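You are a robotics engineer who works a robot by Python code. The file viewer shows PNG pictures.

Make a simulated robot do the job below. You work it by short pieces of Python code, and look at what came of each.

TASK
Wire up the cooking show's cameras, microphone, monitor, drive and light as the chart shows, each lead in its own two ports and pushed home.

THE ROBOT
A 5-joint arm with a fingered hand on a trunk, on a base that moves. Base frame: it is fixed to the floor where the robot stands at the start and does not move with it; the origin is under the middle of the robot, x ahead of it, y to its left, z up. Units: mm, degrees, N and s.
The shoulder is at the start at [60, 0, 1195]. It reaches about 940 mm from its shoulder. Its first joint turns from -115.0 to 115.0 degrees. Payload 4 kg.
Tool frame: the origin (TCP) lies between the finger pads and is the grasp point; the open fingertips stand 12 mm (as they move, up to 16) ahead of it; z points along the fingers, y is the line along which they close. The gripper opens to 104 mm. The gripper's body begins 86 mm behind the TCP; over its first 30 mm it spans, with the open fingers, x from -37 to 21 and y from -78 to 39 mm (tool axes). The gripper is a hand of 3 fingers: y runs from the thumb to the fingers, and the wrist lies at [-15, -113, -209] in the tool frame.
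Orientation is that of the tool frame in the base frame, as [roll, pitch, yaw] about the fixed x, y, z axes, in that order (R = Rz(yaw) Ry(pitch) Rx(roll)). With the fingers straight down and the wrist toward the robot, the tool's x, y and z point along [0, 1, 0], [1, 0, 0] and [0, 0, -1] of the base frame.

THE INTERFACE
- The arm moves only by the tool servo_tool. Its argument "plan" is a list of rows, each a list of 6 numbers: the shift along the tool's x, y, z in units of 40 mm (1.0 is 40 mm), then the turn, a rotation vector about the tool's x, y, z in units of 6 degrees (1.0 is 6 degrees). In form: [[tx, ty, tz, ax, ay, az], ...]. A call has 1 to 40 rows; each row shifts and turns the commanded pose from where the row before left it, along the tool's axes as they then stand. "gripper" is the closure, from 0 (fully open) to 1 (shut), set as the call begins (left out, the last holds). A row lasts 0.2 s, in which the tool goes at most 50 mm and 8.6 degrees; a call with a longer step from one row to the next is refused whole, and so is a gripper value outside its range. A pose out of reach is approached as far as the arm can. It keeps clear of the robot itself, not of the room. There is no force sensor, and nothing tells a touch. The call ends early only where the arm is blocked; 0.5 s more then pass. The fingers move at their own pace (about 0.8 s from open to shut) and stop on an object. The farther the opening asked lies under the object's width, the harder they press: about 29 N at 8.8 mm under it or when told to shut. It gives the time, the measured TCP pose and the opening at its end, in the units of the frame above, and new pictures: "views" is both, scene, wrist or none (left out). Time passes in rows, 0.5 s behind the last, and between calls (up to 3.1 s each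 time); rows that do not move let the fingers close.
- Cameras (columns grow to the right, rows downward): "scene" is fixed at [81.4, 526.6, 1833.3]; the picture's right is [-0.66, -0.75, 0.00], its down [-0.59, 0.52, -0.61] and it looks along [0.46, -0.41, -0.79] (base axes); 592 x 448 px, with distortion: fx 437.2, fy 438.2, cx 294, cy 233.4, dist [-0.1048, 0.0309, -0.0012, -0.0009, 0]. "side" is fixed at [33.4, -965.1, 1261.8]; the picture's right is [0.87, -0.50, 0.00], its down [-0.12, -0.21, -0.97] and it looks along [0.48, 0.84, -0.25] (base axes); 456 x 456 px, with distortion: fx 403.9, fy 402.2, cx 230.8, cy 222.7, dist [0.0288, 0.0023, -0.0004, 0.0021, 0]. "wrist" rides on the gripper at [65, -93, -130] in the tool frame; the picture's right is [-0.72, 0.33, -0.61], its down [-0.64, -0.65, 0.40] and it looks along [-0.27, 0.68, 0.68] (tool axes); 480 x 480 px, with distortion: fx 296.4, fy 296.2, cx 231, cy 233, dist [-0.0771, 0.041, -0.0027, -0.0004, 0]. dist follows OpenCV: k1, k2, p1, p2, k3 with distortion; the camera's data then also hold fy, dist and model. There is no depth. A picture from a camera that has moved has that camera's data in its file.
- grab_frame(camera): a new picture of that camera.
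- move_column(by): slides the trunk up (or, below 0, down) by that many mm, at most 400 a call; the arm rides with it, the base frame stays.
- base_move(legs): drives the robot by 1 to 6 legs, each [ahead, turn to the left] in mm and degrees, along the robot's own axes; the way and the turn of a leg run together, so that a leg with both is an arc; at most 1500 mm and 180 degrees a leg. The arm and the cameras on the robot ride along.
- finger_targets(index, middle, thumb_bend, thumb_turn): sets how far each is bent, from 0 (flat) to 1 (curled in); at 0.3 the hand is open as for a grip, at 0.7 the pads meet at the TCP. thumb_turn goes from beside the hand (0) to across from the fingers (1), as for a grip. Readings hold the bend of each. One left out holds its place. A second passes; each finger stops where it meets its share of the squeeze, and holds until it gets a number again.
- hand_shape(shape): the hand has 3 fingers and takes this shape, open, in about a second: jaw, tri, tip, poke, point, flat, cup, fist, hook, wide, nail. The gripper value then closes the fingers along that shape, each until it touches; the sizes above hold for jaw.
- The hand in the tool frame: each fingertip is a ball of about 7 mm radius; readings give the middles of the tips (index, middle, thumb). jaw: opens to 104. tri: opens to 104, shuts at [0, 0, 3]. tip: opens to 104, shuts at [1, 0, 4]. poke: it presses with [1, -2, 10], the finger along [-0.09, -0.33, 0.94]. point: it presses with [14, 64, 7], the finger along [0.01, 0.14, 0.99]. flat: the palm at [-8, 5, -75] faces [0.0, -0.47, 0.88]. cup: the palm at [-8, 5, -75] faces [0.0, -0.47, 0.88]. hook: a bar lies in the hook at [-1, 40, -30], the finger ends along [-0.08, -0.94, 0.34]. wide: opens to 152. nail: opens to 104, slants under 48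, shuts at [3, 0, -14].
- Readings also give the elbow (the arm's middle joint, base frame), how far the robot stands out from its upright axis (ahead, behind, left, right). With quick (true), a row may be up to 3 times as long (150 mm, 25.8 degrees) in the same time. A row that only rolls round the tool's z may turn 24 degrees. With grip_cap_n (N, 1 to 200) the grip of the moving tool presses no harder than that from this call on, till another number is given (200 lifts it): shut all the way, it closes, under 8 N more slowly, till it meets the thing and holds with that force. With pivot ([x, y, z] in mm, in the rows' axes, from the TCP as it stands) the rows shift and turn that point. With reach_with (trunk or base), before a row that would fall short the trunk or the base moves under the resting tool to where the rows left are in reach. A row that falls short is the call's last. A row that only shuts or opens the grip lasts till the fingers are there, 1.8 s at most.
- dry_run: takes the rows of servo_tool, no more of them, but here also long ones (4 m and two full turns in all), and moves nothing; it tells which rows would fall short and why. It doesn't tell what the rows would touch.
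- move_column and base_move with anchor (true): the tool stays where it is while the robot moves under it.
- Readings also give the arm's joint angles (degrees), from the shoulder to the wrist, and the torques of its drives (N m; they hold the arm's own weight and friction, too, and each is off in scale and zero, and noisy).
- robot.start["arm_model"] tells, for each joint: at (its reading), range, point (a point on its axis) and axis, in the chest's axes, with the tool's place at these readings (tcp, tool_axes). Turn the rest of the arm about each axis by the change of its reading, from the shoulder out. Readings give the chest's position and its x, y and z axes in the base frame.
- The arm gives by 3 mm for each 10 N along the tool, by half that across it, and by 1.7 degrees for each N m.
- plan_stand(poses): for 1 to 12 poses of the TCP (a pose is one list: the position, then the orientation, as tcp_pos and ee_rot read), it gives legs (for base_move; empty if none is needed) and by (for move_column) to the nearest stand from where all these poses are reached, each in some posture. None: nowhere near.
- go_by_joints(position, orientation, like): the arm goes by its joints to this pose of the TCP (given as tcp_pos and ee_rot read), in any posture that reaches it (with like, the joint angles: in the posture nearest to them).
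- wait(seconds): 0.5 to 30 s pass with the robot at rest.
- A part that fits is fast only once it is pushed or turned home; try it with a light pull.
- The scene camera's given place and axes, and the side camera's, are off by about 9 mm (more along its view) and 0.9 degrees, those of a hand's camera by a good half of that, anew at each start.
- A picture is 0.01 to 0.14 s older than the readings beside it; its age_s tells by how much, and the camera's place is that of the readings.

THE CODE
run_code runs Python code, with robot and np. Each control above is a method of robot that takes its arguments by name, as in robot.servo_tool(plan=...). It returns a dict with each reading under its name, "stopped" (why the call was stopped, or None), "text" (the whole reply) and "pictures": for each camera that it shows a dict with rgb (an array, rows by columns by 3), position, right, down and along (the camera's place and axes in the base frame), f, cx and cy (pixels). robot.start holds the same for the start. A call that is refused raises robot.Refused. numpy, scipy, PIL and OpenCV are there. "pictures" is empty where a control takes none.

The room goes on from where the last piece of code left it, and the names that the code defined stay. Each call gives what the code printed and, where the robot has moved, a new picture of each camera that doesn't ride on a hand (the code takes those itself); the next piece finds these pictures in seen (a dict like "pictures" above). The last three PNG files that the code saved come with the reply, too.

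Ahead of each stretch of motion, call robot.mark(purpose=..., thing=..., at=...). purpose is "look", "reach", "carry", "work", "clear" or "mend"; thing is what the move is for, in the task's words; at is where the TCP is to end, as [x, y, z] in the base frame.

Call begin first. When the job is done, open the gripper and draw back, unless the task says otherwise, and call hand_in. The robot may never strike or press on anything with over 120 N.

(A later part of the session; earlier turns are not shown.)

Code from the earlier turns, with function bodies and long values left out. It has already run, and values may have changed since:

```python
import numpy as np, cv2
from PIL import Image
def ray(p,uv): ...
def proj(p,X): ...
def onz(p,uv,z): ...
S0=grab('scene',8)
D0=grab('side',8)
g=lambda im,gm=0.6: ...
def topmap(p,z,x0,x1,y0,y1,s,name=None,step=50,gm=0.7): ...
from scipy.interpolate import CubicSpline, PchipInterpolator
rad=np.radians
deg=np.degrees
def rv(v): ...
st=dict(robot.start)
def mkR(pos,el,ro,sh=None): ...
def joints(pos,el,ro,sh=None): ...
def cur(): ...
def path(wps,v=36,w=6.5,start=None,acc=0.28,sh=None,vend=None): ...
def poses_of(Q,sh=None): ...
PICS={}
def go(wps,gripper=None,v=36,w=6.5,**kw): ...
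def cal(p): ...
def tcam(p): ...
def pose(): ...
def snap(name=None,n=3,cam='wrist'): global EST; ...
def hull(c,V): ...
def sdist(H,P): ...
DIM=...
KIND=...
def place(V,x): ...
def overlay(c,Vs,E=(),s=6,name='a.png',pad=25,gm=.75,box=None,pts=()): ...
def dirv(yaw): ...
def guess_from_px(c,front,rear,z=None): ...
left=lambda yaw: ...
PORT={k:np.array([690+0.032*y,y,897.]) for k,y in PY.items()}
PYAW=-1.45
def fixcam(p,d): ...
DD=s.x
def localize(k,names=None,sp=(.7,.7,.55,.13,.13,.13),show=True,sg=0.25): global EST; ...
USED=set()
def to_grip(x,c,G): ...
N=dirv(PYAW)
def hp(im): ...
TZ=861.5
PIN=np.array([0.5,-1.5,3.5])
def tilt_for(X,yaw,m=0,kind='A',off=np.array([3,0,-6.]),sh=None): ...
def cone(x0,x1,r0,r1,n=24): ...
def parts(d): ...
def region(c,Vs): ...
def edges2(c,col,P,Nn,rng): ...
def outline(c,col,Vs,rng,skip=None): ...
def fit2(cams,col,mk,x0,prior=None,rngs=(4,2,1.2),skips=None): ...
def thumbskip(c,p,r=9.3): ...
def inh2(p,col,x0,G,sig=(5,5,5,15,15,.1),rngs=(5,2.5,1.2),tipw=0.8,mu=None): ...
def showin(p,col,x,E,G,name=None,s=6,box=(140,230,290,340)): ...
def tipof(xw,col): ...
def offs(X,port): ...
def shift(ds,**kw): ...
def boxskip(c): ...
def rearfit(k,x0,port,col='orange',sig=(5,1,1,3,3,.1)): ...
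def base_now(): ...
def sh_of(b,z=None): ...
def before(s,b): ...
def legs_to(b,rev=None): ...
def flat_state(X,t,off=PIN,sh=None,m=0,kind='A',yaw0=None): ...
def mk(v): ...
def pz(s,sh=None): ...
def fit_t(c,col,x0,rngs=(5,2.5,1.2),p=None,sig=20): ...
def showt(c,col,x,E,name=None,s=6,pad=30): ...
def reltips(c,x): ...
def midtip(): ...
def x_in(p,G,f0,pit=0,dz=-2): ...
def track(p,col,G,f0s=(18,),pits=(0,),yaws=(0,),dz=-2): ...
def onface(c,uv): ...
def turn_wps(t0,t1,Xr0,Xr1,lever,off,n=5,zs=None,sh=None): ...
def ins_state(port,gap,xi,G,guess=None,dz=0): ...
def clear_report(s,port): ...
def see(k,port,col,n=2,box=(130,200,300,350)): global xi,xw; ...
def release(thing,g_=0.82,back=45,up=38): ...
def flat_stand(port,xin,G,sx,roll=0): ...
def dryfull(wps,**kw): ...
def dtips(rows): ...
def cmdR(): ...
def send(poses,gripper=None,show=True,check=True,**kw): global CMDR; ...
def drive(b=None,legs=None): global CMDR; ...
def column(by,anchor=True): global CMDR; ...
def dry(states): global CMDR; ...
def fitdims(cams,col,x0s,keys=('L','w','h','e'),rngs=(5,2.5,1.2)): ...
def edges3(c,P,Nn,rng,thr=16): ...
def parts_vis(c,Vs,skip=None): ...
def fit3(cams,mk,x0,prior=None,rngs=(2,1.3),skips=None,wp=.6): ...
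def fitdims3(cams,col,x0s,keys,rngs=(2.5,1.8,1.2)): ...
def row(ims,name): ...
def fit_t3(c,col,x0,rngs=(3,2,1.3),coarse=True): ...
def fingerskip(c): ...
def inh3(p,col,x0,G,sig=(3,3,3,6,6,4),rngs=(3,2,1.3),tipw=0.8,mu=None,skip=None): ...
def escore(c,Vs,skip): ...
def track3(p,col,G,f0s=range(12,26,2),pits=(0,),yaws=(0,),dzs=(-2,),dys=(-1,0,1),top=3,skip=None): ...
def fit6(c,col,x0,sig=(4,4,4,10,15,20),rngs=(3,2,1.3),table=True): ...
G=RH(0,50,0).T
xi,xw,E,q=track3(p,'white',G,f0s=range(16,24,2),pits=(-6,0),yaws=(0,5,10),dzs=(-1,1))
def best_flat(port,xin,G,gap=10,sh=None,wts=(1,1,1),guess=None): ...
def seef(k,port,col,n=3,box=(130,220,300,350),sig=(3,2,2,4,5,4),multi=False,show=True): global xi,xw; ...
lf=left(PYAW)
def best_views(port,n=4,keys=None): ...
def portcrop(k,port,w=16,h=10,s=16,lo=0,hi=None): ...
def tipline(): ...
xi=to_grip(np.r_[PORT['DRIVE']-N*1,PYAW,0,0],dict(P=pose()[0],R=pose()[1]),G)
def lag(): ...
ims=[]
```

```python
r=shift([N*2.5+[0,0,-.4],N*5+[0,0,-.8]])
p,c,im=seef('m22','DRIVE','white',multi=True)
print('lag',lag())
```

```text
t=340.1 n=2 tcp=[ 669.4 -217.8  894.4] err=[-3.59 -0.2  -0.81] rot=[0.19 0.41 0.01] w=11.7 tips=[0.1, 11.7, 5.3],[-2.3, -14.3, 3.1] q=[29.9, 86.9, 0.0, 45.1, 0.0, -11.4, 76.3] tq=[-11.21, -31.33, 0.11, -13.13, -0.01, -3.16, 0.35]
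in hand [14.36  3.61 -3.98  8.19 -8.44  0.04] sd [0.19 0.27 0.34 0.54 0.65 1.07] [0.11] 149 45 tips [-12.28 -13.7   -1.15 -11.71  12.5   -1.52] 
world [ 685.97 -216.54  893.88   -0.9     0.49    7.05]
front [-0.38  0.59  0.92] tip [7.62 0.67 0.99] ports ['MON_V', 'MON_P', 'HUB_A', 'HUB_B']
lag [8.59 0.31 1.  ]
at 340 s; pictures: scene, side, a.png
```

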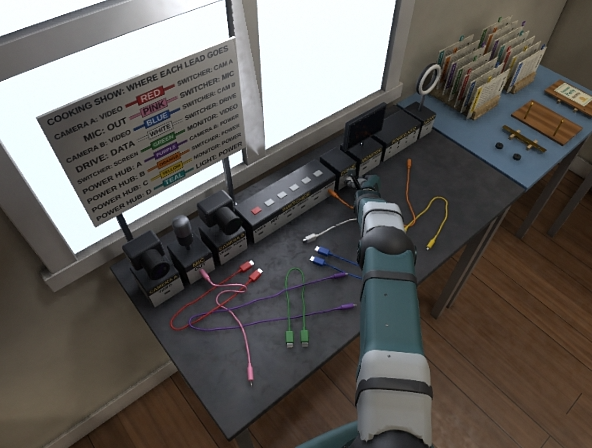

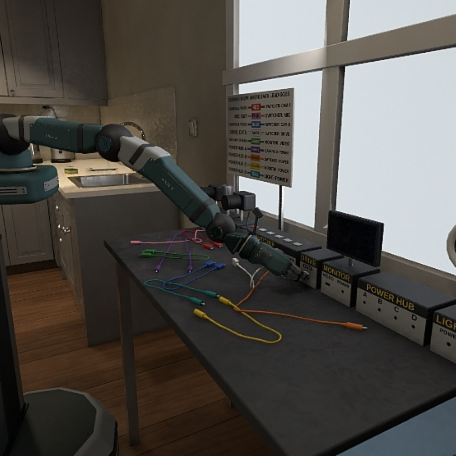

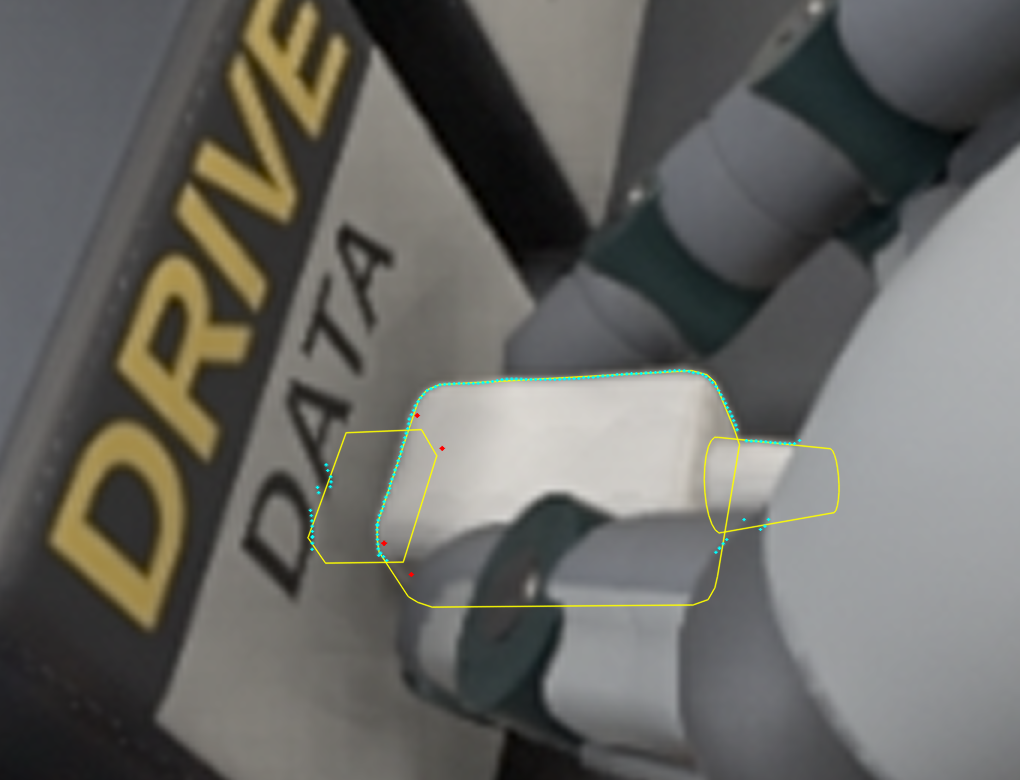

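```python
r=shift([N*1.5,N*3])
p,c,im1=seef('m23','DRIVE','white',show=False); print('lag',lag())
robot.mark(purpose='work',thing='white lead at DRIVE: light pull check',at=[float(v) for v in cur()[:3]-N*3])
r=shift([-N*5,-N*10,-N*13.5])
p,c,im2=seef('m24','DRIVE','white',show=False); print('lag',lag())
row([im1[::1,::1][:,:900],im2[:,:900]],'a.png')
```

```text
t=340.8 n=2 tcp=[ 673.5 -217.2  896.2] err=[-0.27  0.92  0.88] rot=[ 0.28  0.45 -0.  ] w=11.7 tips=[-0.5, 13.0, 4.5],[-1.0, -14.6, 2.7] q=[29.7, 87.4, 0.0, 43.6, 0.0, -10.1, 76.1] tq=[-12.61, -33.7, 0.14, -13.4, -0.02, -3.43, 0.44]
in hand [ 14.24   1.03  -5.66   1.93 -14.65  11.6 ] [0.19] 120 tips [-11.8  -13.5    2.13 -12.74  13.69  -2.88] 
world [ 688.22 -218.42  892.29   -5.92   -6.97   19.81]
front [ 1.92 -1.23 -0.68] tip [ 9.84 -1.84 -1.65] ports ['MON_V', 'MON_P', 'HUB_A', 'HUB_B', 'HUB_C']
lag [ 9.63 -0.23  0.26]
t=342.0 n=3 tcp=[ 670.4 -218.1  893.8] err=[10.58 -0.75 -2.09] rot=[0.09 0.05 0.26] w=12.0 tips=[1.2, 12.2, 5.9],[2.7, -15.2, 4.0] q=[30.1, 86.1, 0.0, 46.2, 0.0, -11.3, 76.3] tq=[0.72, -28.12, 0.14, -9.12, 0.01, -1.57, 0.32]
in hand [ 14.42   0.01  -6.21  -3.86 -19.05   9.49] [0.1] 105 tips [ -8.93 -12.55   2.55 -11.91  14.62  -0.49] 
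world [ 685.46 -219.34  890.15  -11.09  -12.23   18.72]
front [-0.81 -2.22 -2.81] tip [ 6.89 -3.53 -4.5 ] ports ['MON_V', 'MON_P', 'HUB_A', 'HUB_B']
lag [-1.65  0.28  1.93]
at 342 s; pictures: scene, side, a.png
```

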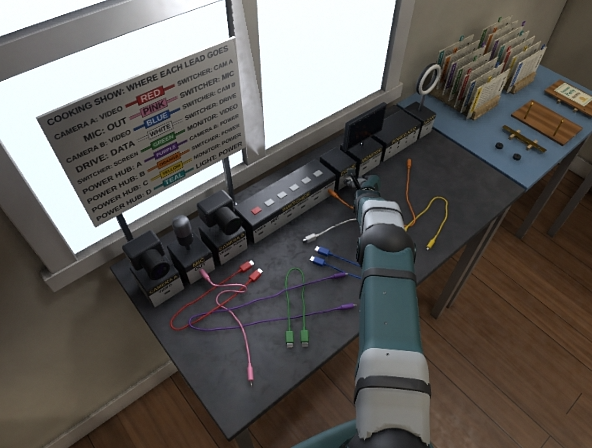

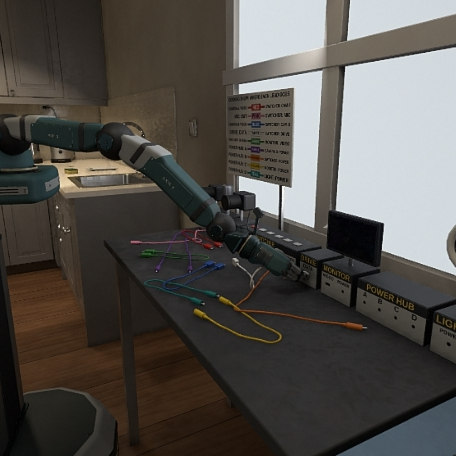

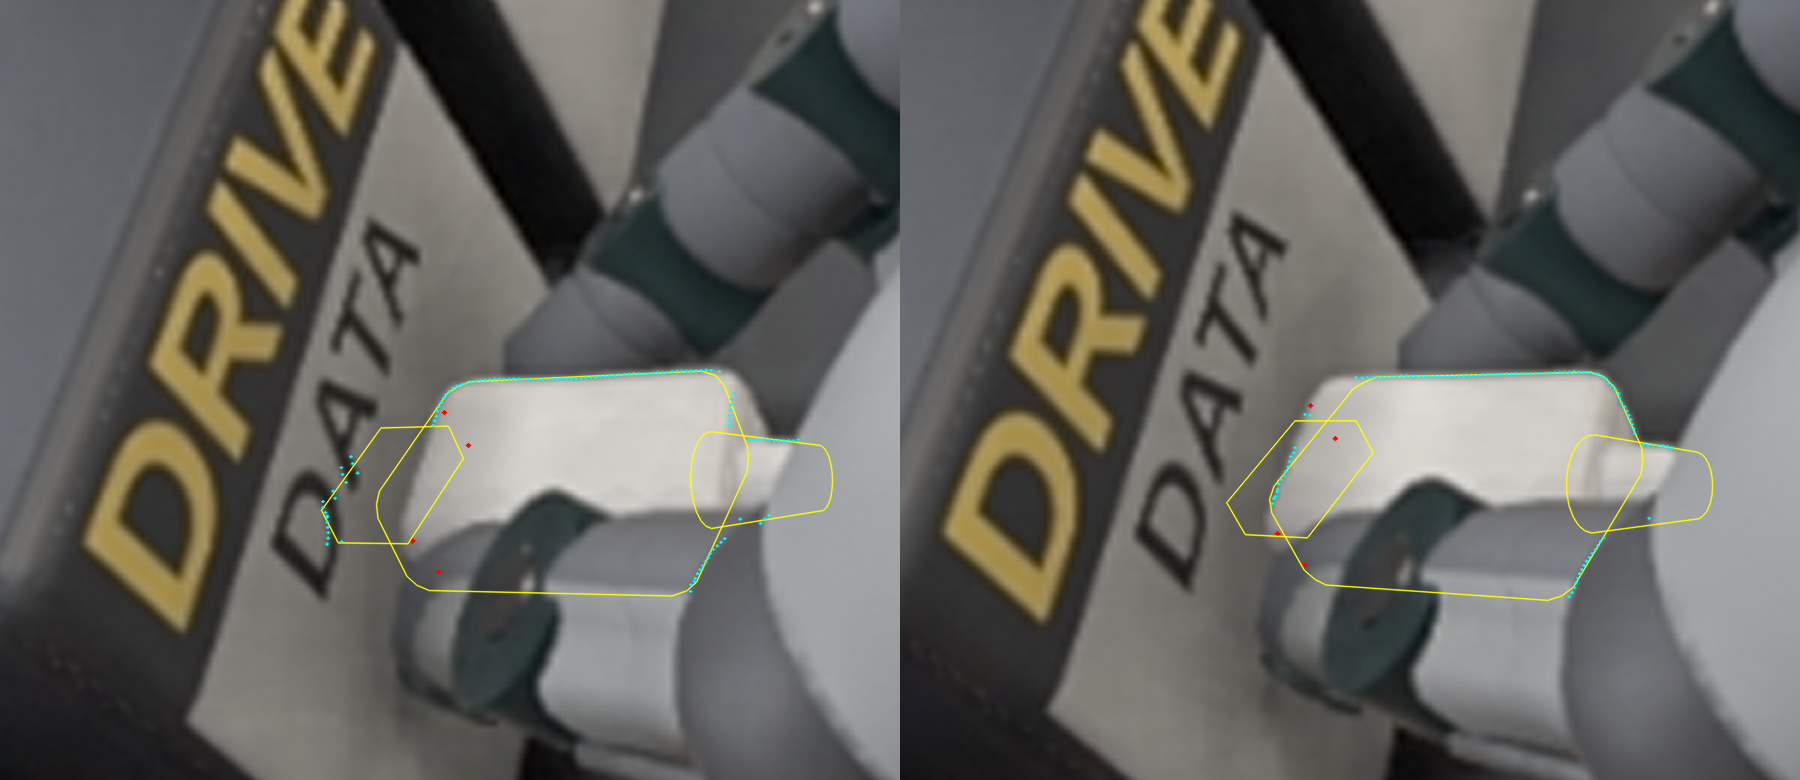

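```python
def seated(k,port,col,g0=(0,-1.5,-3),box=None,s=6,hand_=True):
    c=cal(PICS[k]); d=DIM[KIND[col]]; Ps=parts(d); flat='w' in d
    fs=fingerskip(tcam(PICS[k])) if hand_ else (lambda P:np.zeros(len(P),bool))
    X=lambda v:np.r_[PORT[port]+N*v[0]+lf*v[1]+[0,0,v[2]],PYAW+v[3],v[4],v[5]]
    def mk_(v):
        Vs=[place(V,X(v)) for V in Ps]; Vs[2]=place(Ps[2]*[.01,.3,.3]-[5,0,0],X(v)); return [Vs]
    best=None
    for g_ in g0:
        x,sd,E,res=fit3([c],mk_,[g_,0,0,0,0,0],prior=lambda v:np.r_[v[1:3]/.3,v[3:]/[1,1,1.5 if flat else .1]],rngs=(2.5,1.8,1.2),skips=[fs])
        sc=(np.abs(sdist(hull(c,mk_(x)[0][0]),E[0]))<.5).sum()
        if best is None or sc>best[0]: best=(sc,x,sd,E,res)
    sc,x,sd,E,res=best; print(k,port,'gap,lat,z,yaw,pitch,roll',x,'sd',sd[0].round(2),res,sc)
    u,v=np.ravel(proj(c,PORT[port])).astype(int)
    return overlay(c,mk_(x)[0][:2],E[0],s=s,name=None,box=np.array([u-25,v-40,u+75,v+40] if box is None else box))
row([seated(k,'DRIVE','white') for k in ('m22','m23','m24')],'a.png')
```

```text
m22 DRIVE gap,lat,z,yaw,pitch,roll [-0.08  0.19  0.19 -0.15 -0.65  3.76] sd 0.15 [0.15] 109
m23 DRIVE gap,lat,z,yaw,pitch,roll [ 0.14  0.27  0.26 -0.32 -0.95  3.6 ] sd 0.16 [0.19] 95
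m24 DRIVE gap,lat,z,yaw,pitch,roll [-0.34  0.5   0.04 -1.27  0.09  1.17] sd 0.14 [0.11] 89
at 342 s; pictures: a.png
```

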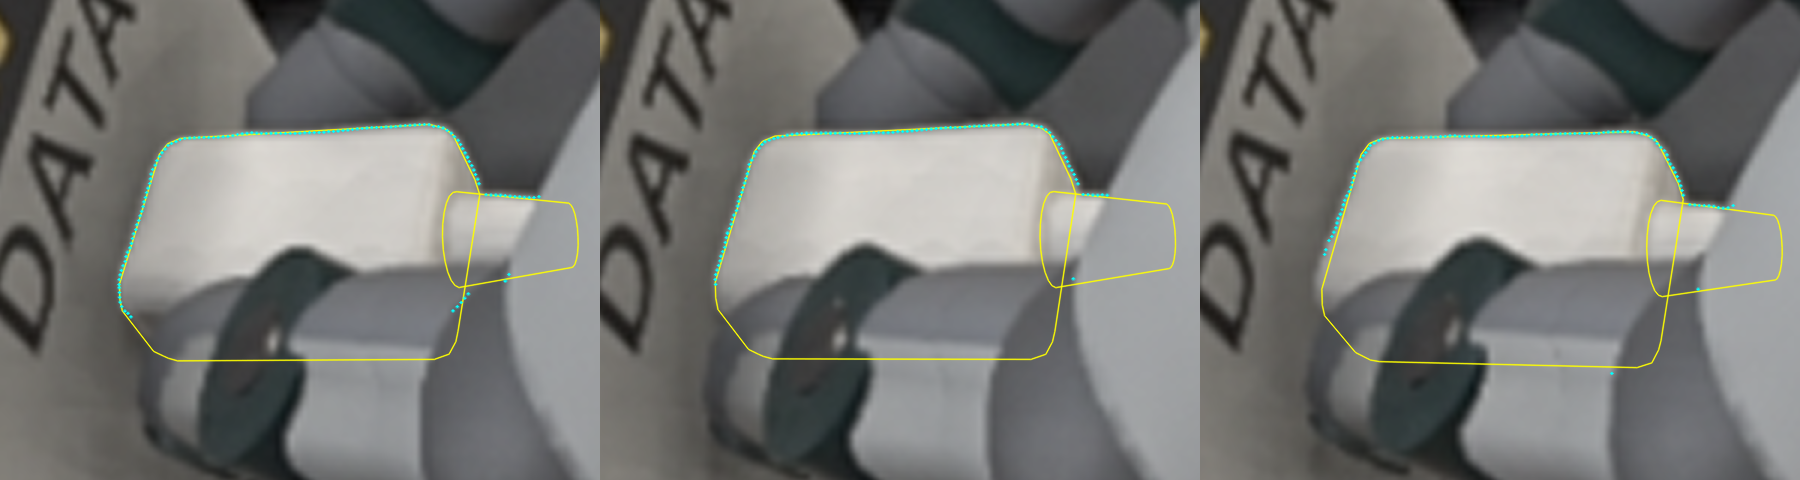

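```python
USED.add('DRIVE')
print(DD if 'DD' in globals() else None)
```

```text
[-0.79  2.8   3.54  0.27 -0.34  0.06]
at 342 s; pictures: none, as the robot has not moved
```

```python
ps=fixcam(snap('d11',3,'scene'),DD); PICS['d11']=ps
topmap(ps,TZ+6,330,720,-250,480,2.4,'a.png')
xin0=np.r_[PIN@G+[18,0,-1],0,0,0]
for sx in (50,62,80): print(sx,np.round(flat_stand('SW_DRIVE',xin0,G,sx),0))
```

```text
50 [ 542.  651. 1019.]
62 [ 530.  633. 1019.]
80 [ 511.  607. 1019.]
at 342 s; pictures: a.png
```

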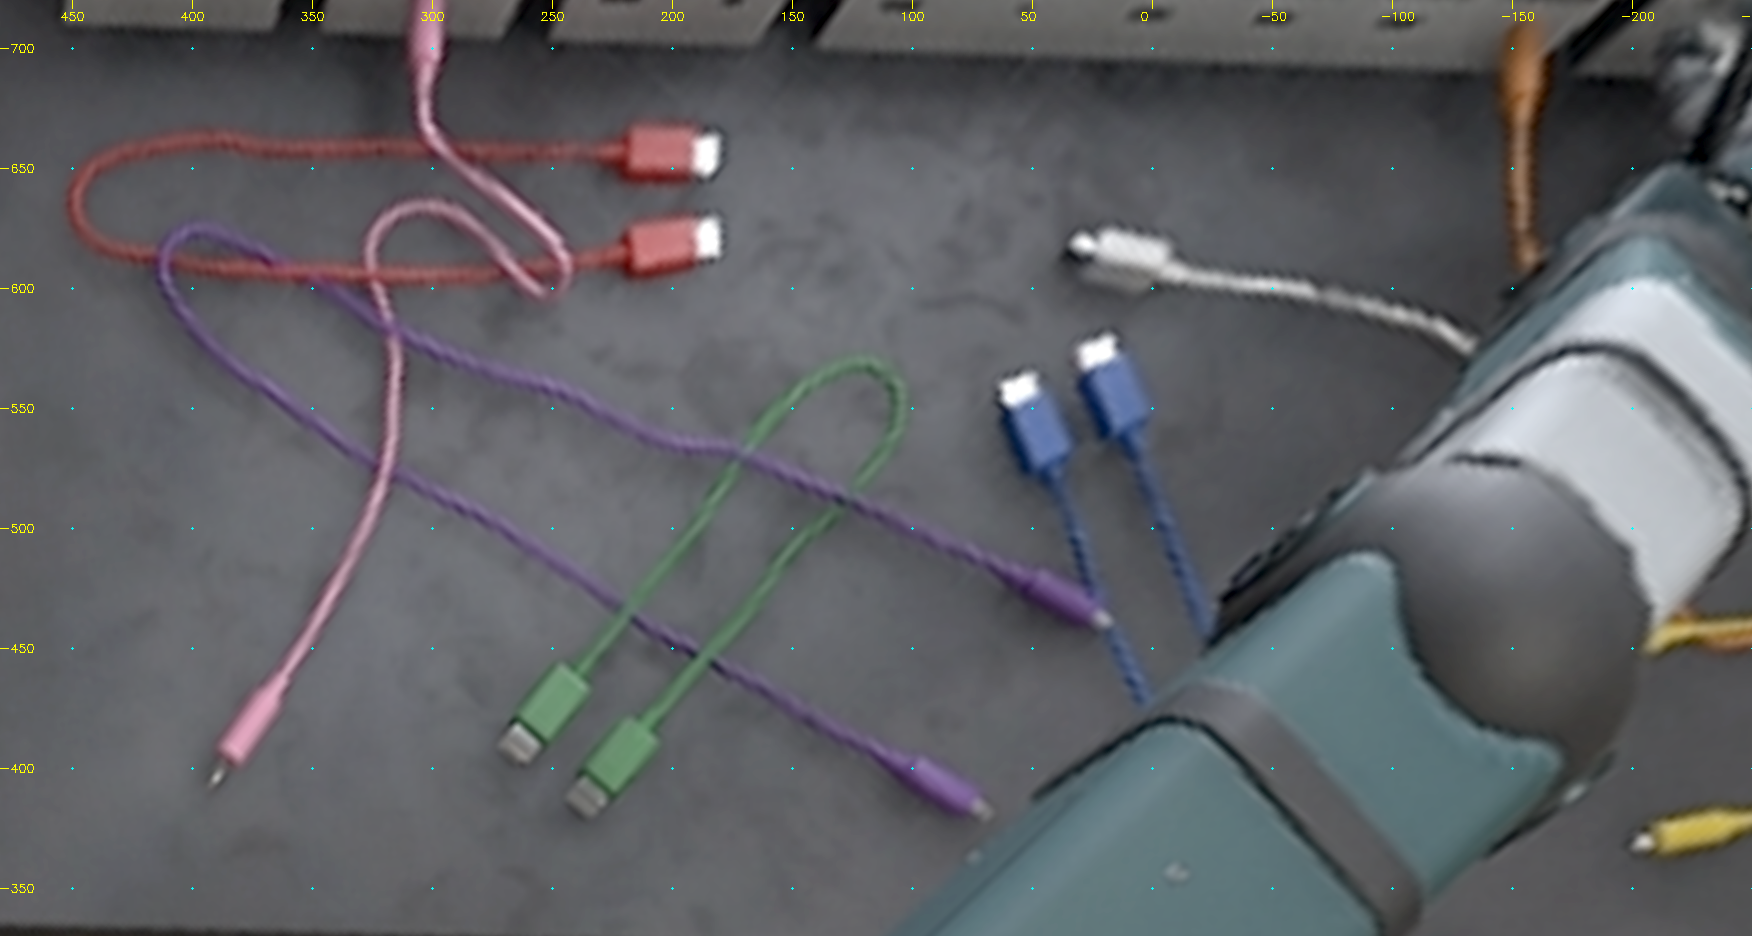

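```python
b=[20,556,-30.]; shb=sh_of(b); print(shb,legs_to(b))
X=np.array([608,-6,TZ+7.]); t_,s_=tilt_for(X,80,0,'A',off=PIN,sh=shb); print(t_,s_,joints(s_[:3],s_[3],s_[4],shb))
hov=s_+np.r_[0,0,95,0,0]; s1=before(hov,b); print(s1,joints(s1[:3],s1[3],s1[4]))
```

```text
[  71.96  526.   1235.68  -30.  ] [[0.0, -71.77378562562208], [-166.6149497519651, 0.0], [0.0, 59.2429936476189]]
-30.04694735096885 [609.71  -4.96 871.78  43.74 -43.88] [ 13.61  74.65  61.34  -2.25 -43.88 635.01]
[719.57 -30.25 966.78  43.74 -43.88] [ 13.61  62.43  68.53   2.78 -43.88 615.61]
at 342 s; pictures: none, as the robot has not moved
```

```python
b=[22,564,-42.]
w=release('white lead (DRIVE end)',g_=0.68,back=45,up=45)
print(st['shape'],st['gripper_width'],st['fingertips'])
go(w+[np.r_[575,-150,975,44,20],np.r_[565,-120,975,43.7,-44]])
robot.mark(purpose='reach',thing='white lead, second plug',at=[608.,-6.,869.])
drive(b)
X=np.array([608,-6,TZ+7.]); t_,s_=tilt_for(X,80,0,'A',off=PIN); print(t_,s_)
zt=mkR(s_[:3],s_[3],s_[4])[:,2]
hov=s_+np.r_[-zt*55,0,0]
go([hov+np.r_[-15,-50,35,0,0],hov])
p=snap('o1'); localize('o1'); Image.fromarray(g(p['rgb'].astype(float),.8)).resize((1200,1200),Image.LANCZOS).save('a.png')
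```

```text
tip 35.9 [[0.2, 23.3, 3.9], [-8.8, -4.4, -47.3], [0.7, -25.1, 2.9]]
t=348.8 n=26 tcp=[ 566.8 -118.9  977.7] err=[1.8 1.1 2.7] rot=[ 0.01 -0.19  0.1 ] w=34.8 tips=[0.2, 23.3, 3.9],[0.7, -25.1, 2.9] q=[26.6, 52.4, 0.0, 87.8, 0.0, -6.5, -43.8] tq=[-0.24, -22.26, 0.23, -6.15, -0.02, -0.76, 0.08]
base 355.6 [ 17.1  565.6  -41.04] shoulder [  62.35  526.2  1236.3   -41.04] tcp [313.6, -119.7, 978.9]
-29.481874128958705 [609.7   -4.99 871.79  44.05 -43.22]
t=358.7 n=14 tcp=[614.6  21.9 918.7] err=[ 0.2   0.24 -0.97] rot=[-0.2   0.12  0.21] w=34.8 tips=[0.2, 23.3, 3.9],[0.7, -25.1, 2.9] q=[0.3, 66.9, 0.0, 68.6, 0.0, -1.6, -43.4] tq=[-0.54, -24.47, 0.03, -6.8, -0.03, -0.79, 0.15]
loc o1 [-0.08  0.1   0.78 -0.04 -0.05  0.07] ['SW_A', 'SW_MIC', 'SW_B', 'MON_P'] max px 0.22
at 359 s; pictures: scene, side, a.png
```

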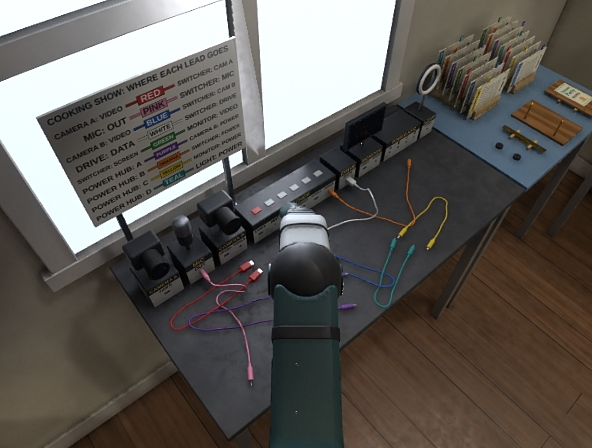

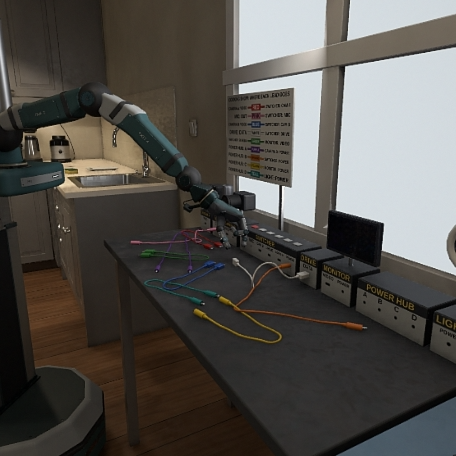

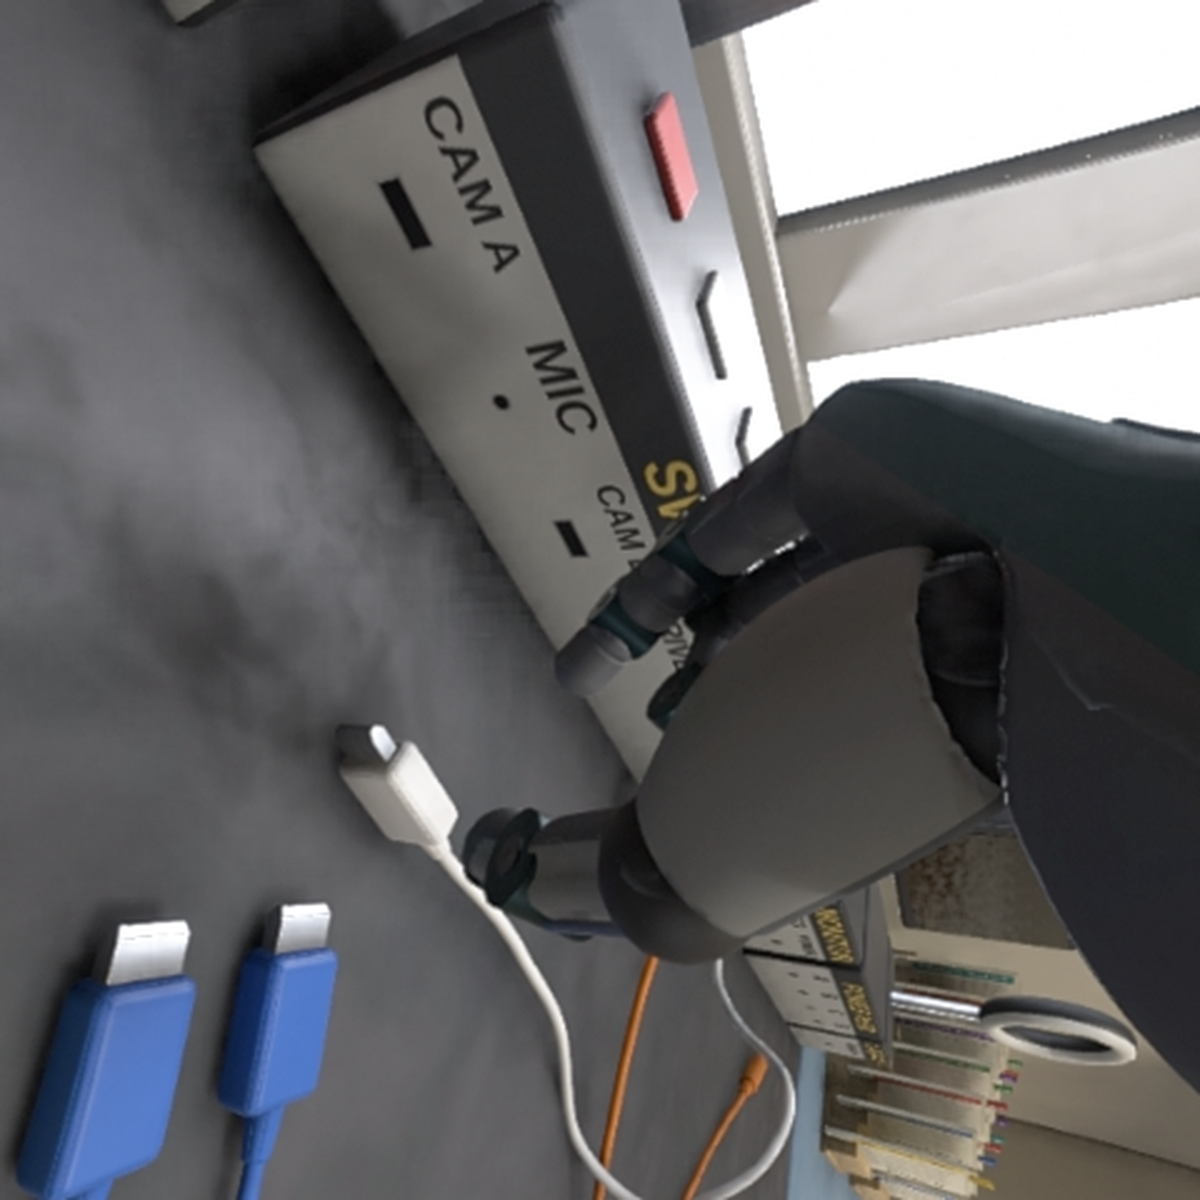

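```python
c=cal(PICS['o1']); res_=[]
for ro in (45,70,90,110,135):
    h=(18.8*abs(np.sin(rad(ro)))+11.7*abs(np.cos(rad(ro))))/2
    g0=guess_from_px(c,(378/2.5,762/2.5),(428/2.5,835/2.5),TZ+h)
    for dy in (-8,0,8):
        try:
            x,E,res,sc=fit6(c,'white',[g0[0],g0[1],TZ+h,g0[2]+dy,0,ro],rngs=(4,2.5,1.3)); res_.append((sc,x,E,res))
        except Exception as e: pass
res_.sort(key=lambda a:-a[0])
for r_ in res_[:6]: print(round(r_[0]),r_[1],r_[3])
xw=res_[0][1]; showt(c,'white',xw,res_[0][2],'a.png',s=10,pad=20)
row([cv2.resize(g(seen['scene']['rgb'][160:300,290:470].astype(float),.7),None,fx=5,fy=5,interpolation=cv2.INTER_CUBIC),cv2.resize(g(seen['side']['rgb'][230:330,215:345].astype(float),.7),None,fx=7,fy=7,interpolation=cv2.INTER_CUBIC)],'b.png')
```

```text
46 [608.57  20.74 870.45  78.79  -0.39  90.15] [0.07]
46 [608.56  20.77 870.48  78.8   -0.38  90.14] [0.07]
46 [608.55  20.78 870.49  78.8   -0.37  90.13] [0.07]
46 [608.55  20.78 870.5   78.81  -0.36  90.13] [0.07]
46 [608.52  20.81 870.56  78.86  -0.25  90.09] [0.06]
46 [608.55  20.74 870.52  78.81  -0.24  90.11] [0.07]
at 359 s; pictures: a.png, b.png
```

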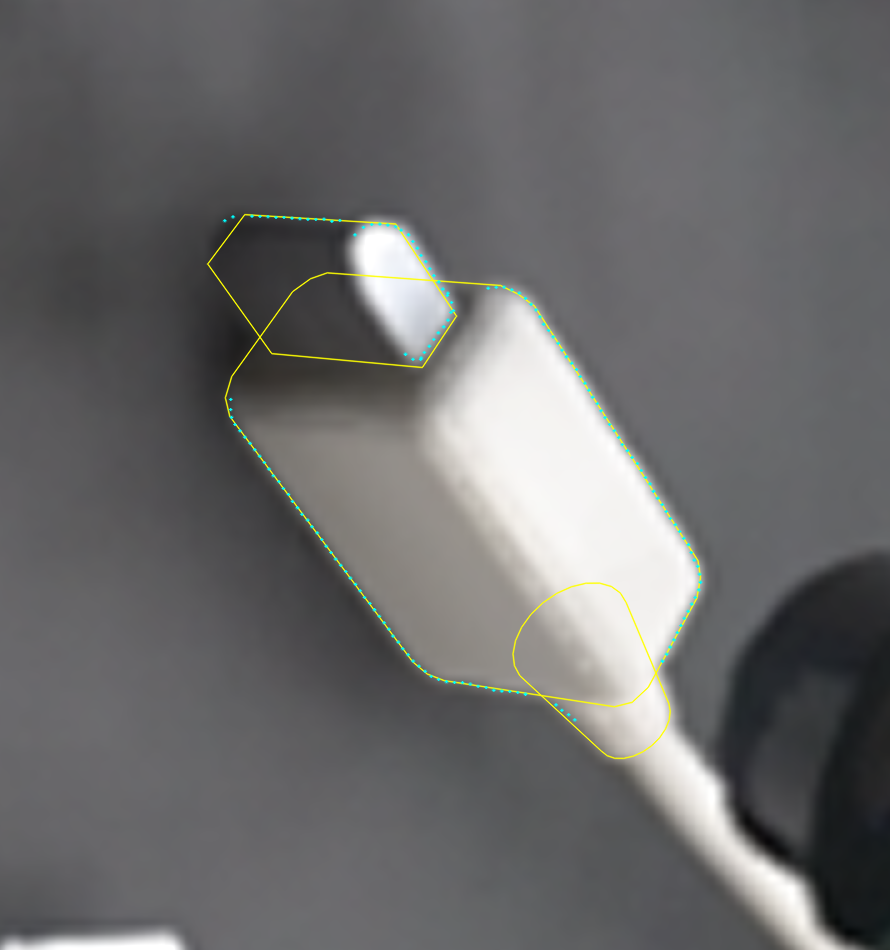

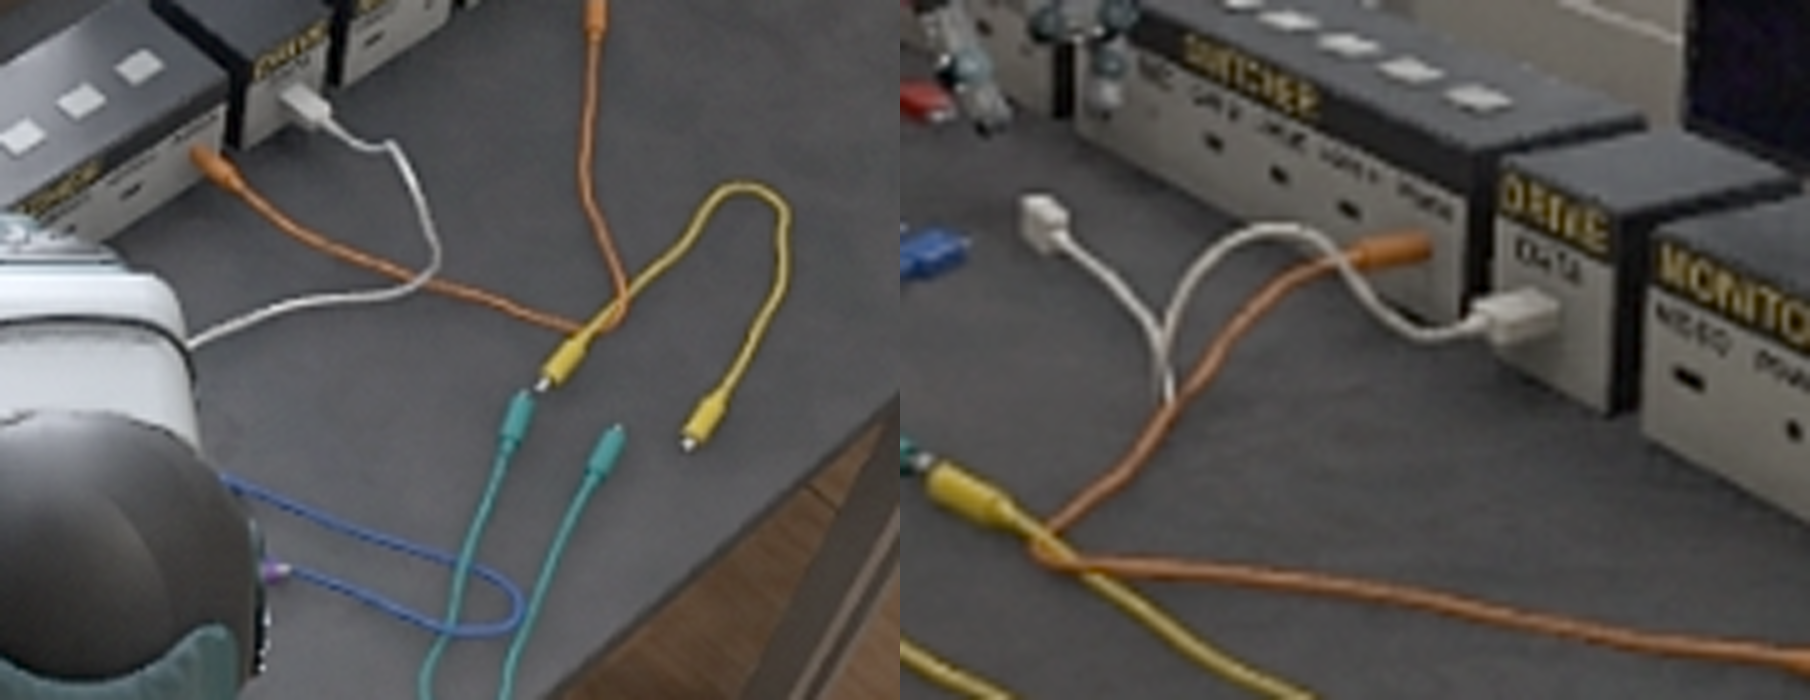

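```python
print('S0' in globals(), 'D0' in globals(), type(S0), type(D0))
sc_=np.array([(330,120),(365,145),(392,146),(412,190),(437,255),(425,280),(385,295),(300,305),(190,345)])/5+[290,160]-.4
sd_=(np.array([(1480,322),(1420,335),(1370,295),(1300,232),(1240,236),(1185,285),(1165,340),(1170,400),(1165,350),(1120,290),(1060,238)])-[900,0])/7+[215,230]-.43
for nm,cs,cd in (('raw',seen['scene'],seen['side']),):
    # offsets from the seated plugs
    print(nm,proj(cs,PORT['DRIVE']-N*29),proj(cd,PORT['DRIVE']-N*29))
```

```text
True True <class 'dict'> <class 'dict'>
raw [352.69 182.76] [296.92 270.89]
at 359 s; pictures: none, as the robot has not moved
```

```python
from scipy.interpolate import splprep,splev
cs,cd=seen['scene'],seen['side']
a=sc_-(sc_[0]-proj(cs,PORT['DRIVE']-N*32)); b_=sd_-(sd_[0]-proj(cd,PORT['DRIVE']-N*32))
def dense(P,n=120):
    s=np.r_[0,np.cumsum(np.linalg.norm(np.diff(P,axis=0),axis=1))]; return PchipInterpolator(s,P)(np.linspace(0,s[-1],n))
A_,B_=dense(a,80),dense(b_,100)
Cm=np.zeros((80,100)); Xs=np.zeros((80,100,3))
RA=[ray(cs,u) for u in A_]; RB=[ray(cd,u) for u in B_]
for i,(o1,d1) in enumerate(RA):
    for j,(o2,d2) in enumerate(RB):
        n_=np.cross(d1,d2); tt=np.linalg.solve(np.array([d1,-d2,n_]).T,o2-o1); Xs[i,j]=o1+tt[0]*d1+tt[2]*n_/2; Cm[i,j]=abs(tt[2])*np.linalg.norm(n_)+max(0,TZ-Xs[i,j,2])
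Dm=np.full((81,101),1e9); Dm[0,0]=0
for i in range(80):
    for j in range(100): Dm[i+1,j+1]=Cm[i,j]**2+min(Dm[i,j],Dm[i,j+1]+2,Dm[i+1,j]+2)
j=int(np.argmin(Dm[80,1:])); i=79; pts=[]
while i>0 or j>0:
    pts.append(Xs[i,j]); k=np.argmin([Dm[i,j],Dm[i,j+1]+2,Dm[i+1,j]+2]); i,j=(i-1,j-1) if k==0 else ((i-1,j) if k==1 else (i,j-1))
pts=np.array(pts[::-1]); print(pts[::6].round(0))
rear=xw[:3]-dirv(xw[3])*30
Q=np.vstack([PORT['DRIVE']-N*10,PORT['DRIVE']-N*20,PORT['DRIVE']-N*30,pts[6::5],rear-dirv(xw[3])*15,rear,xw[:3]])
tck,u=splprep(Q.T,s=len(Q)*3); T_=np.array(splev(np.linspace(0,1,400),tck,der=1)).T; T_/=np.linalg.norm(T_,axis=1)[:,None]
T_=np.vstack([-N,T_,dirv(xw[3])]); v=np.array([0,0,1.])
for t0,t1 in zip(T_[:-1],T_[1:]):
    ax=np.cross(t0,t1); v=rv(ax/np.linalg.norm(ax)*np.arccos(np.clip(t0@t1,-1,1)))@v if np.linalg.norm(ax)>1e-9 else v
print('transported up at W2',v,'lean to plug-left',deg(np.arctan2(v@left(xw[3]),v[2])), 'length',np.linalg.norm(np.diff(np.array(splev(np.linspace(0,1,400),tck)).T,axis=0),axis=1).sum())
```

```text
[[ 651. -216.  892.]
 [ 634. -215.  892.]
 [ 615. -218.  900.]
 [ 606. -212.  912.]
 [ 600. -203.  923.]
 [ 591. -197.  932.]
 [ 577. -191.  932.]
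 [ 566. -184.  929.]
 [ 554. -182.  921.]
 [ 545. -183.  909.]
 [ 540. -184.  895.]
 [ 541. -186.  877.]
 [ 549. -172.  867.]
 [ 560. -155.  862.]
 [ 572. -139.  860.]
 [ 582. -120.  862.]
 [ 590. -100.  863.]
 [ 595.  -79.  865.]
 [ 598.  -56.  867.]]
transported up at W2 [-0.97  0.19 -0.13] lean to plug-left 97.34329599304981 length 419.8963947869155
at 359 s; pictures: none, as the robot has not moved
```

```python
def fstate(X,yaw,off,kind='A',m=0): return tilt_for(np.array(X,float),yaw,m,kind,off=np.array(off,float))[1]
yw=xw[3]; rt=-left(yw); C0=xw[:3]-dirv(yw)*18; C0[2]=TZ
TH=[.7,-20.8,3.2]
W=[fstate(C0+rt*a+[0,0,z],yw,TH) for a,z in ((-17.5,34),(-16.5,19),(-13,16.8),(-6,18.5),(1,21.5))]
for w_ in (W[0],W[-1]):
    R=mkR(w_[:3],w_[3],w_[4]); print(w_, offs(w_[:3]+R@[5,46,-33],'SW_B'),offs(w_[:3]+R@[0,39,-86],'SW_B'))
robot.mark(purpose='mend',thing='white lead: tip its plug flat',at=[float(v) for v in W[-1][:3]])
Q=np.vstack([path(W[:2],v=22),path(W[2:],v=5,start=W[1])]); print(len(Q))
send(poses_of(Q),gripper=0.76)
p=snap('o2'); localize('o2'); Image.fromarray(g(p['rgb'][180:480,60:360].astype(float),.8)).resize((1200,1200),Image.LANCZOS).save('a.png')
```

```text
[608.48   3.29 898.66  45.01 -41.11] [-34.17   5.06  32.59] [-37.64  26.16  81.84]
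[626.62  -0.35 886.17  45.41 -40.16] [-16.01   1.52  20.37] [-19.59  21.95  69.89]
14
t=361.6 n=14 tcp=[625.4   0.1 884.3] err=[-1.22  0.45 -1.87] rot=[-0.3  -0.03  0.06] w=24.1 tips=[0.3, 20.1, 3.9],[-0.1, -21.1, 3.0] q=[1.0, 76.0, 0.0, 55.1, 0.0, 4.1, -40.3] tq=[-0.29, -24.86, 0.12, -7.12, -0.05, -0.86, 0.15]
loc o2 [ 0.8  -0.44  1.27 -0.06 -0.05  0.07] ['SW_A', 'SW_MIC', 'SW_B', 'MON_V', 'MON_P', 'HUB_A'] max px 0.24
at 362 s; pictures: scene, side, a.png
```

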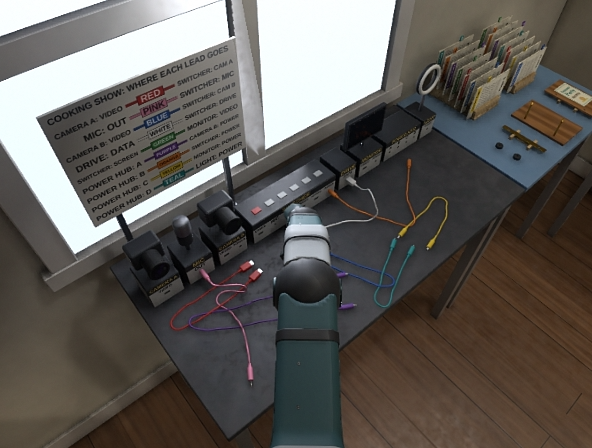

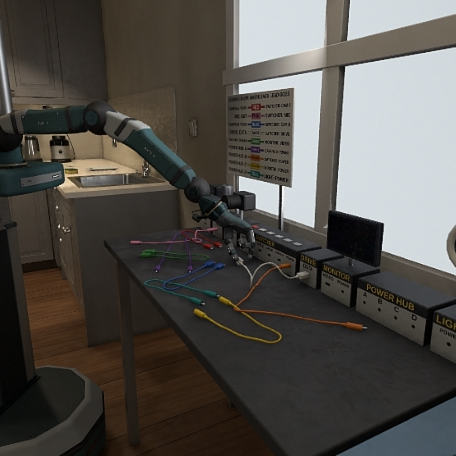

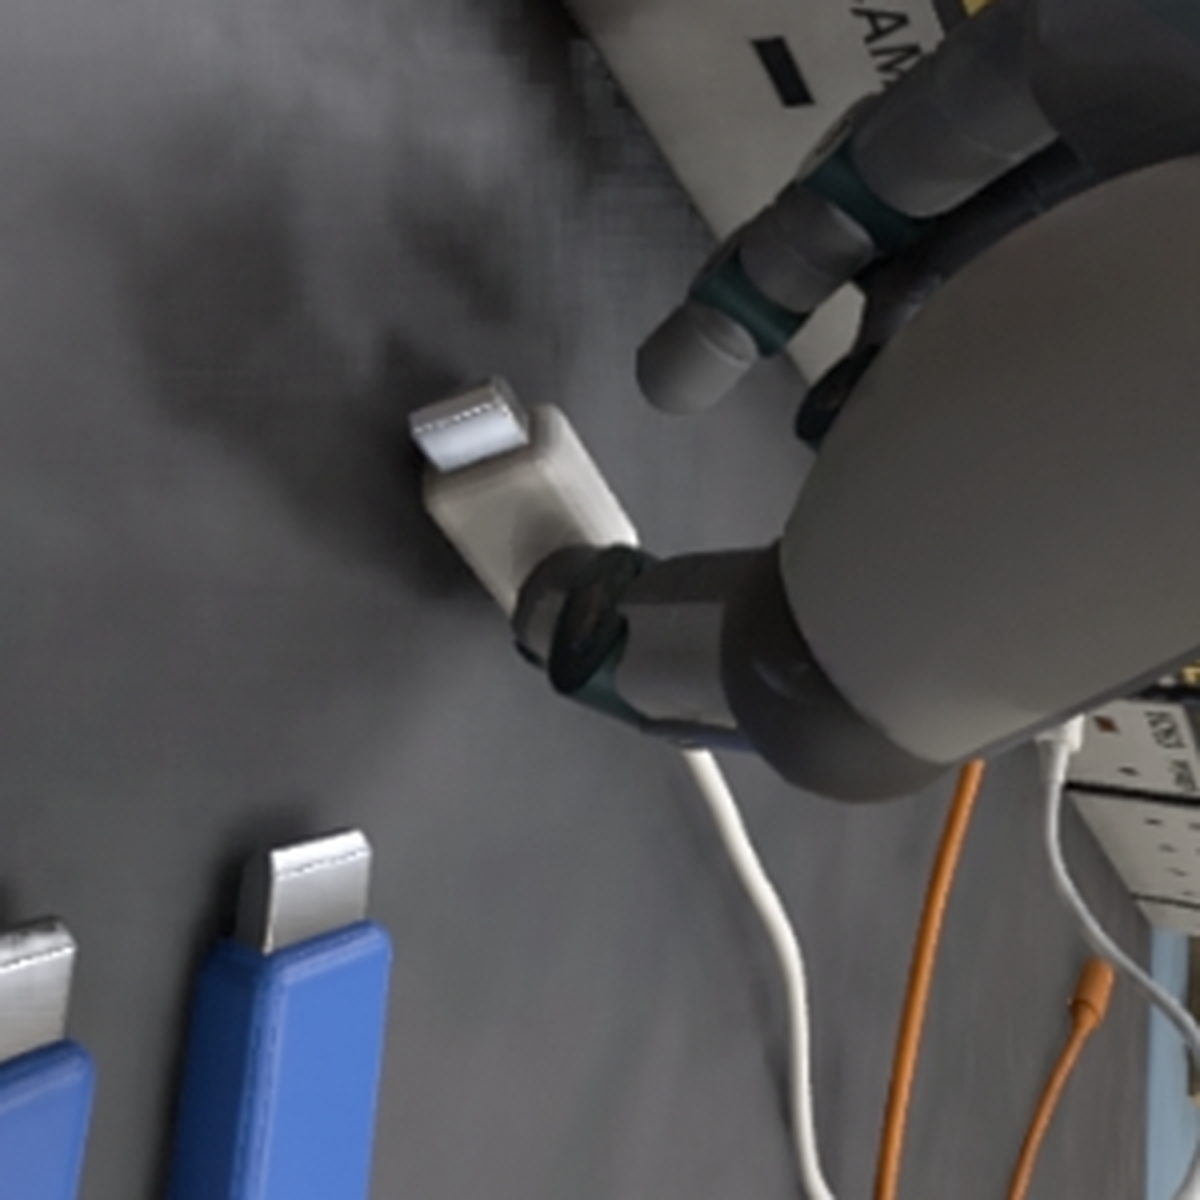

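```python
def fitroll(k,col,front_px,yaw,rolls=(20,45,70,90,110,135,160),dyaws=(-8,0,8),s=8,name='a.png',pad=25):
    c=cal(PICS[k]); out=[]
    for ro in rolls:
        h=(18.8*abs(np.sin(rad(ro)))+11.7*abs(np.cos(rad(ro))))/2-1*abs(np.sin(rad(2*ro)))
        a=onz(c,front_px,TZ+h)
        for dy in dyaws:
            try: x,E,res,sc=fit6(c,col,[a[0],a[1],TZ+h,yaw+dy,0,ro],rngs=(4,2.5,1.3)); out.append((sc,x,E,res))
            except Exception as e: pass
    out.sort(key=lambda a:-a[0])
    for r_ in out[:3]: print(round(r_[0]),r_[1],r_[3])
    showt(c,col,out[0][1],out[0][2],name,s=s,pad=pad); print('tips',reltips(c,out[0][1])); return out[0][1]
xw=fitroll('o2','white',(60+490/4,180+450/4),79)
```

```text
49 [619.52  19.4  872.73  78.31   0.21 114.74] [0.15]
48 [619.75  19.02 872.35  76.25  -2.25 114.42] [0.12]
48 [619.77  18.99 872.32  75.91  -2.67 114.13] [0.11]
tips [[-19.27 -31.62   8.35]
 [-19.71   9.58   9.22]]
at 362 s; pictures: a.png
```

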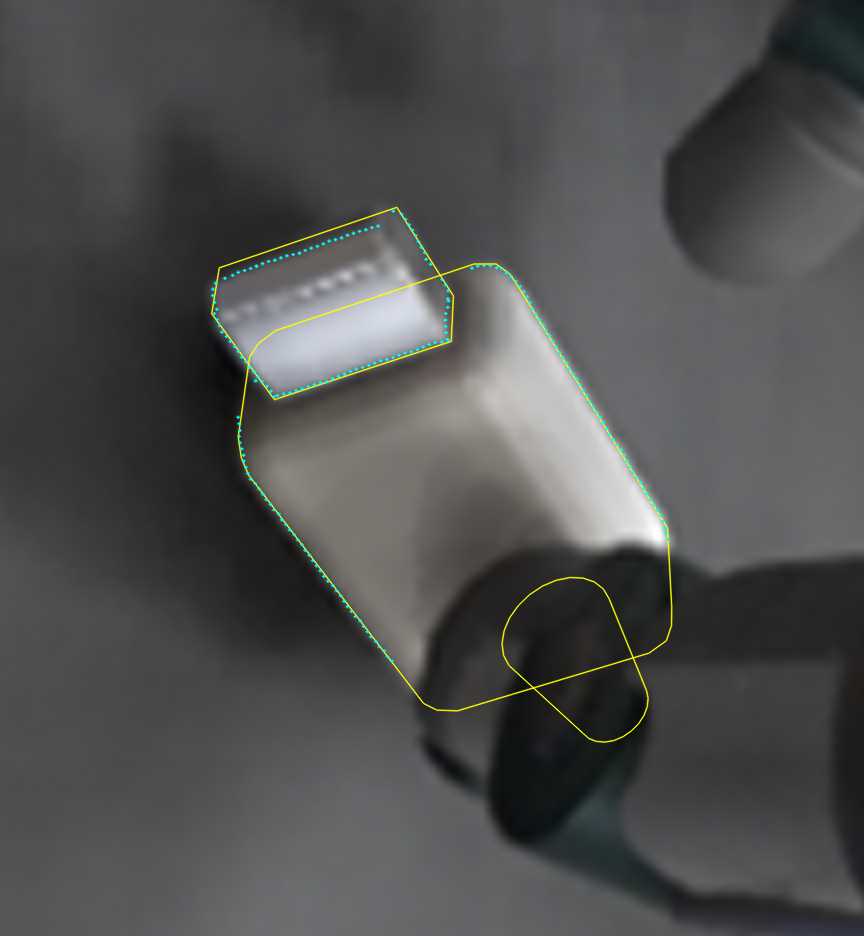

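```python
rt=-left(78)
r=shift([rt*2.5,rt*5+[0,0,-.3],rt*7+[0,0,-.8],rt*8.5+[0,0,-1.3]],gripper=0.9)
p=snap('o3'); localize('o3'); Image.fromarray(g(p['rgb'][180:480,60:360].astype(float),.8)).resize((1000,1000),Image.LANCZOS).save('a.png')
c=cal(p); print([ (c['P']+c['R']@t_).round(1) for t_ in c['tips'][[0,2]]])
```

```text
t=362.9 n=4 tcp=[635.   -1.1 884.5] err=[-0.44  1.22  1.17] rot=[ 0.29 -0.17 -0.18] w=8.1 tips=[1.2, 12.5, 4.5],[-1.8, -13.2, 3.0] q=[0.7, 77.7, 0.0, 51.5, 0.0, 6.0, -40.1] tq=[0.05, -24.32, 0.21, -6.46, -0.06, -0.52, 0.12]
loc o3 [ 0.83 -0.65  0.63 -0.08 -0.03  0.05] ['SW_A', 'SW_MIC', 'MON_V'] max px 0.09
[array([647.7,  -5.6, 880.4]), array([622.1,  -2.7, 882.9])]
at 363 s; pictures: scene, side, a.png
```

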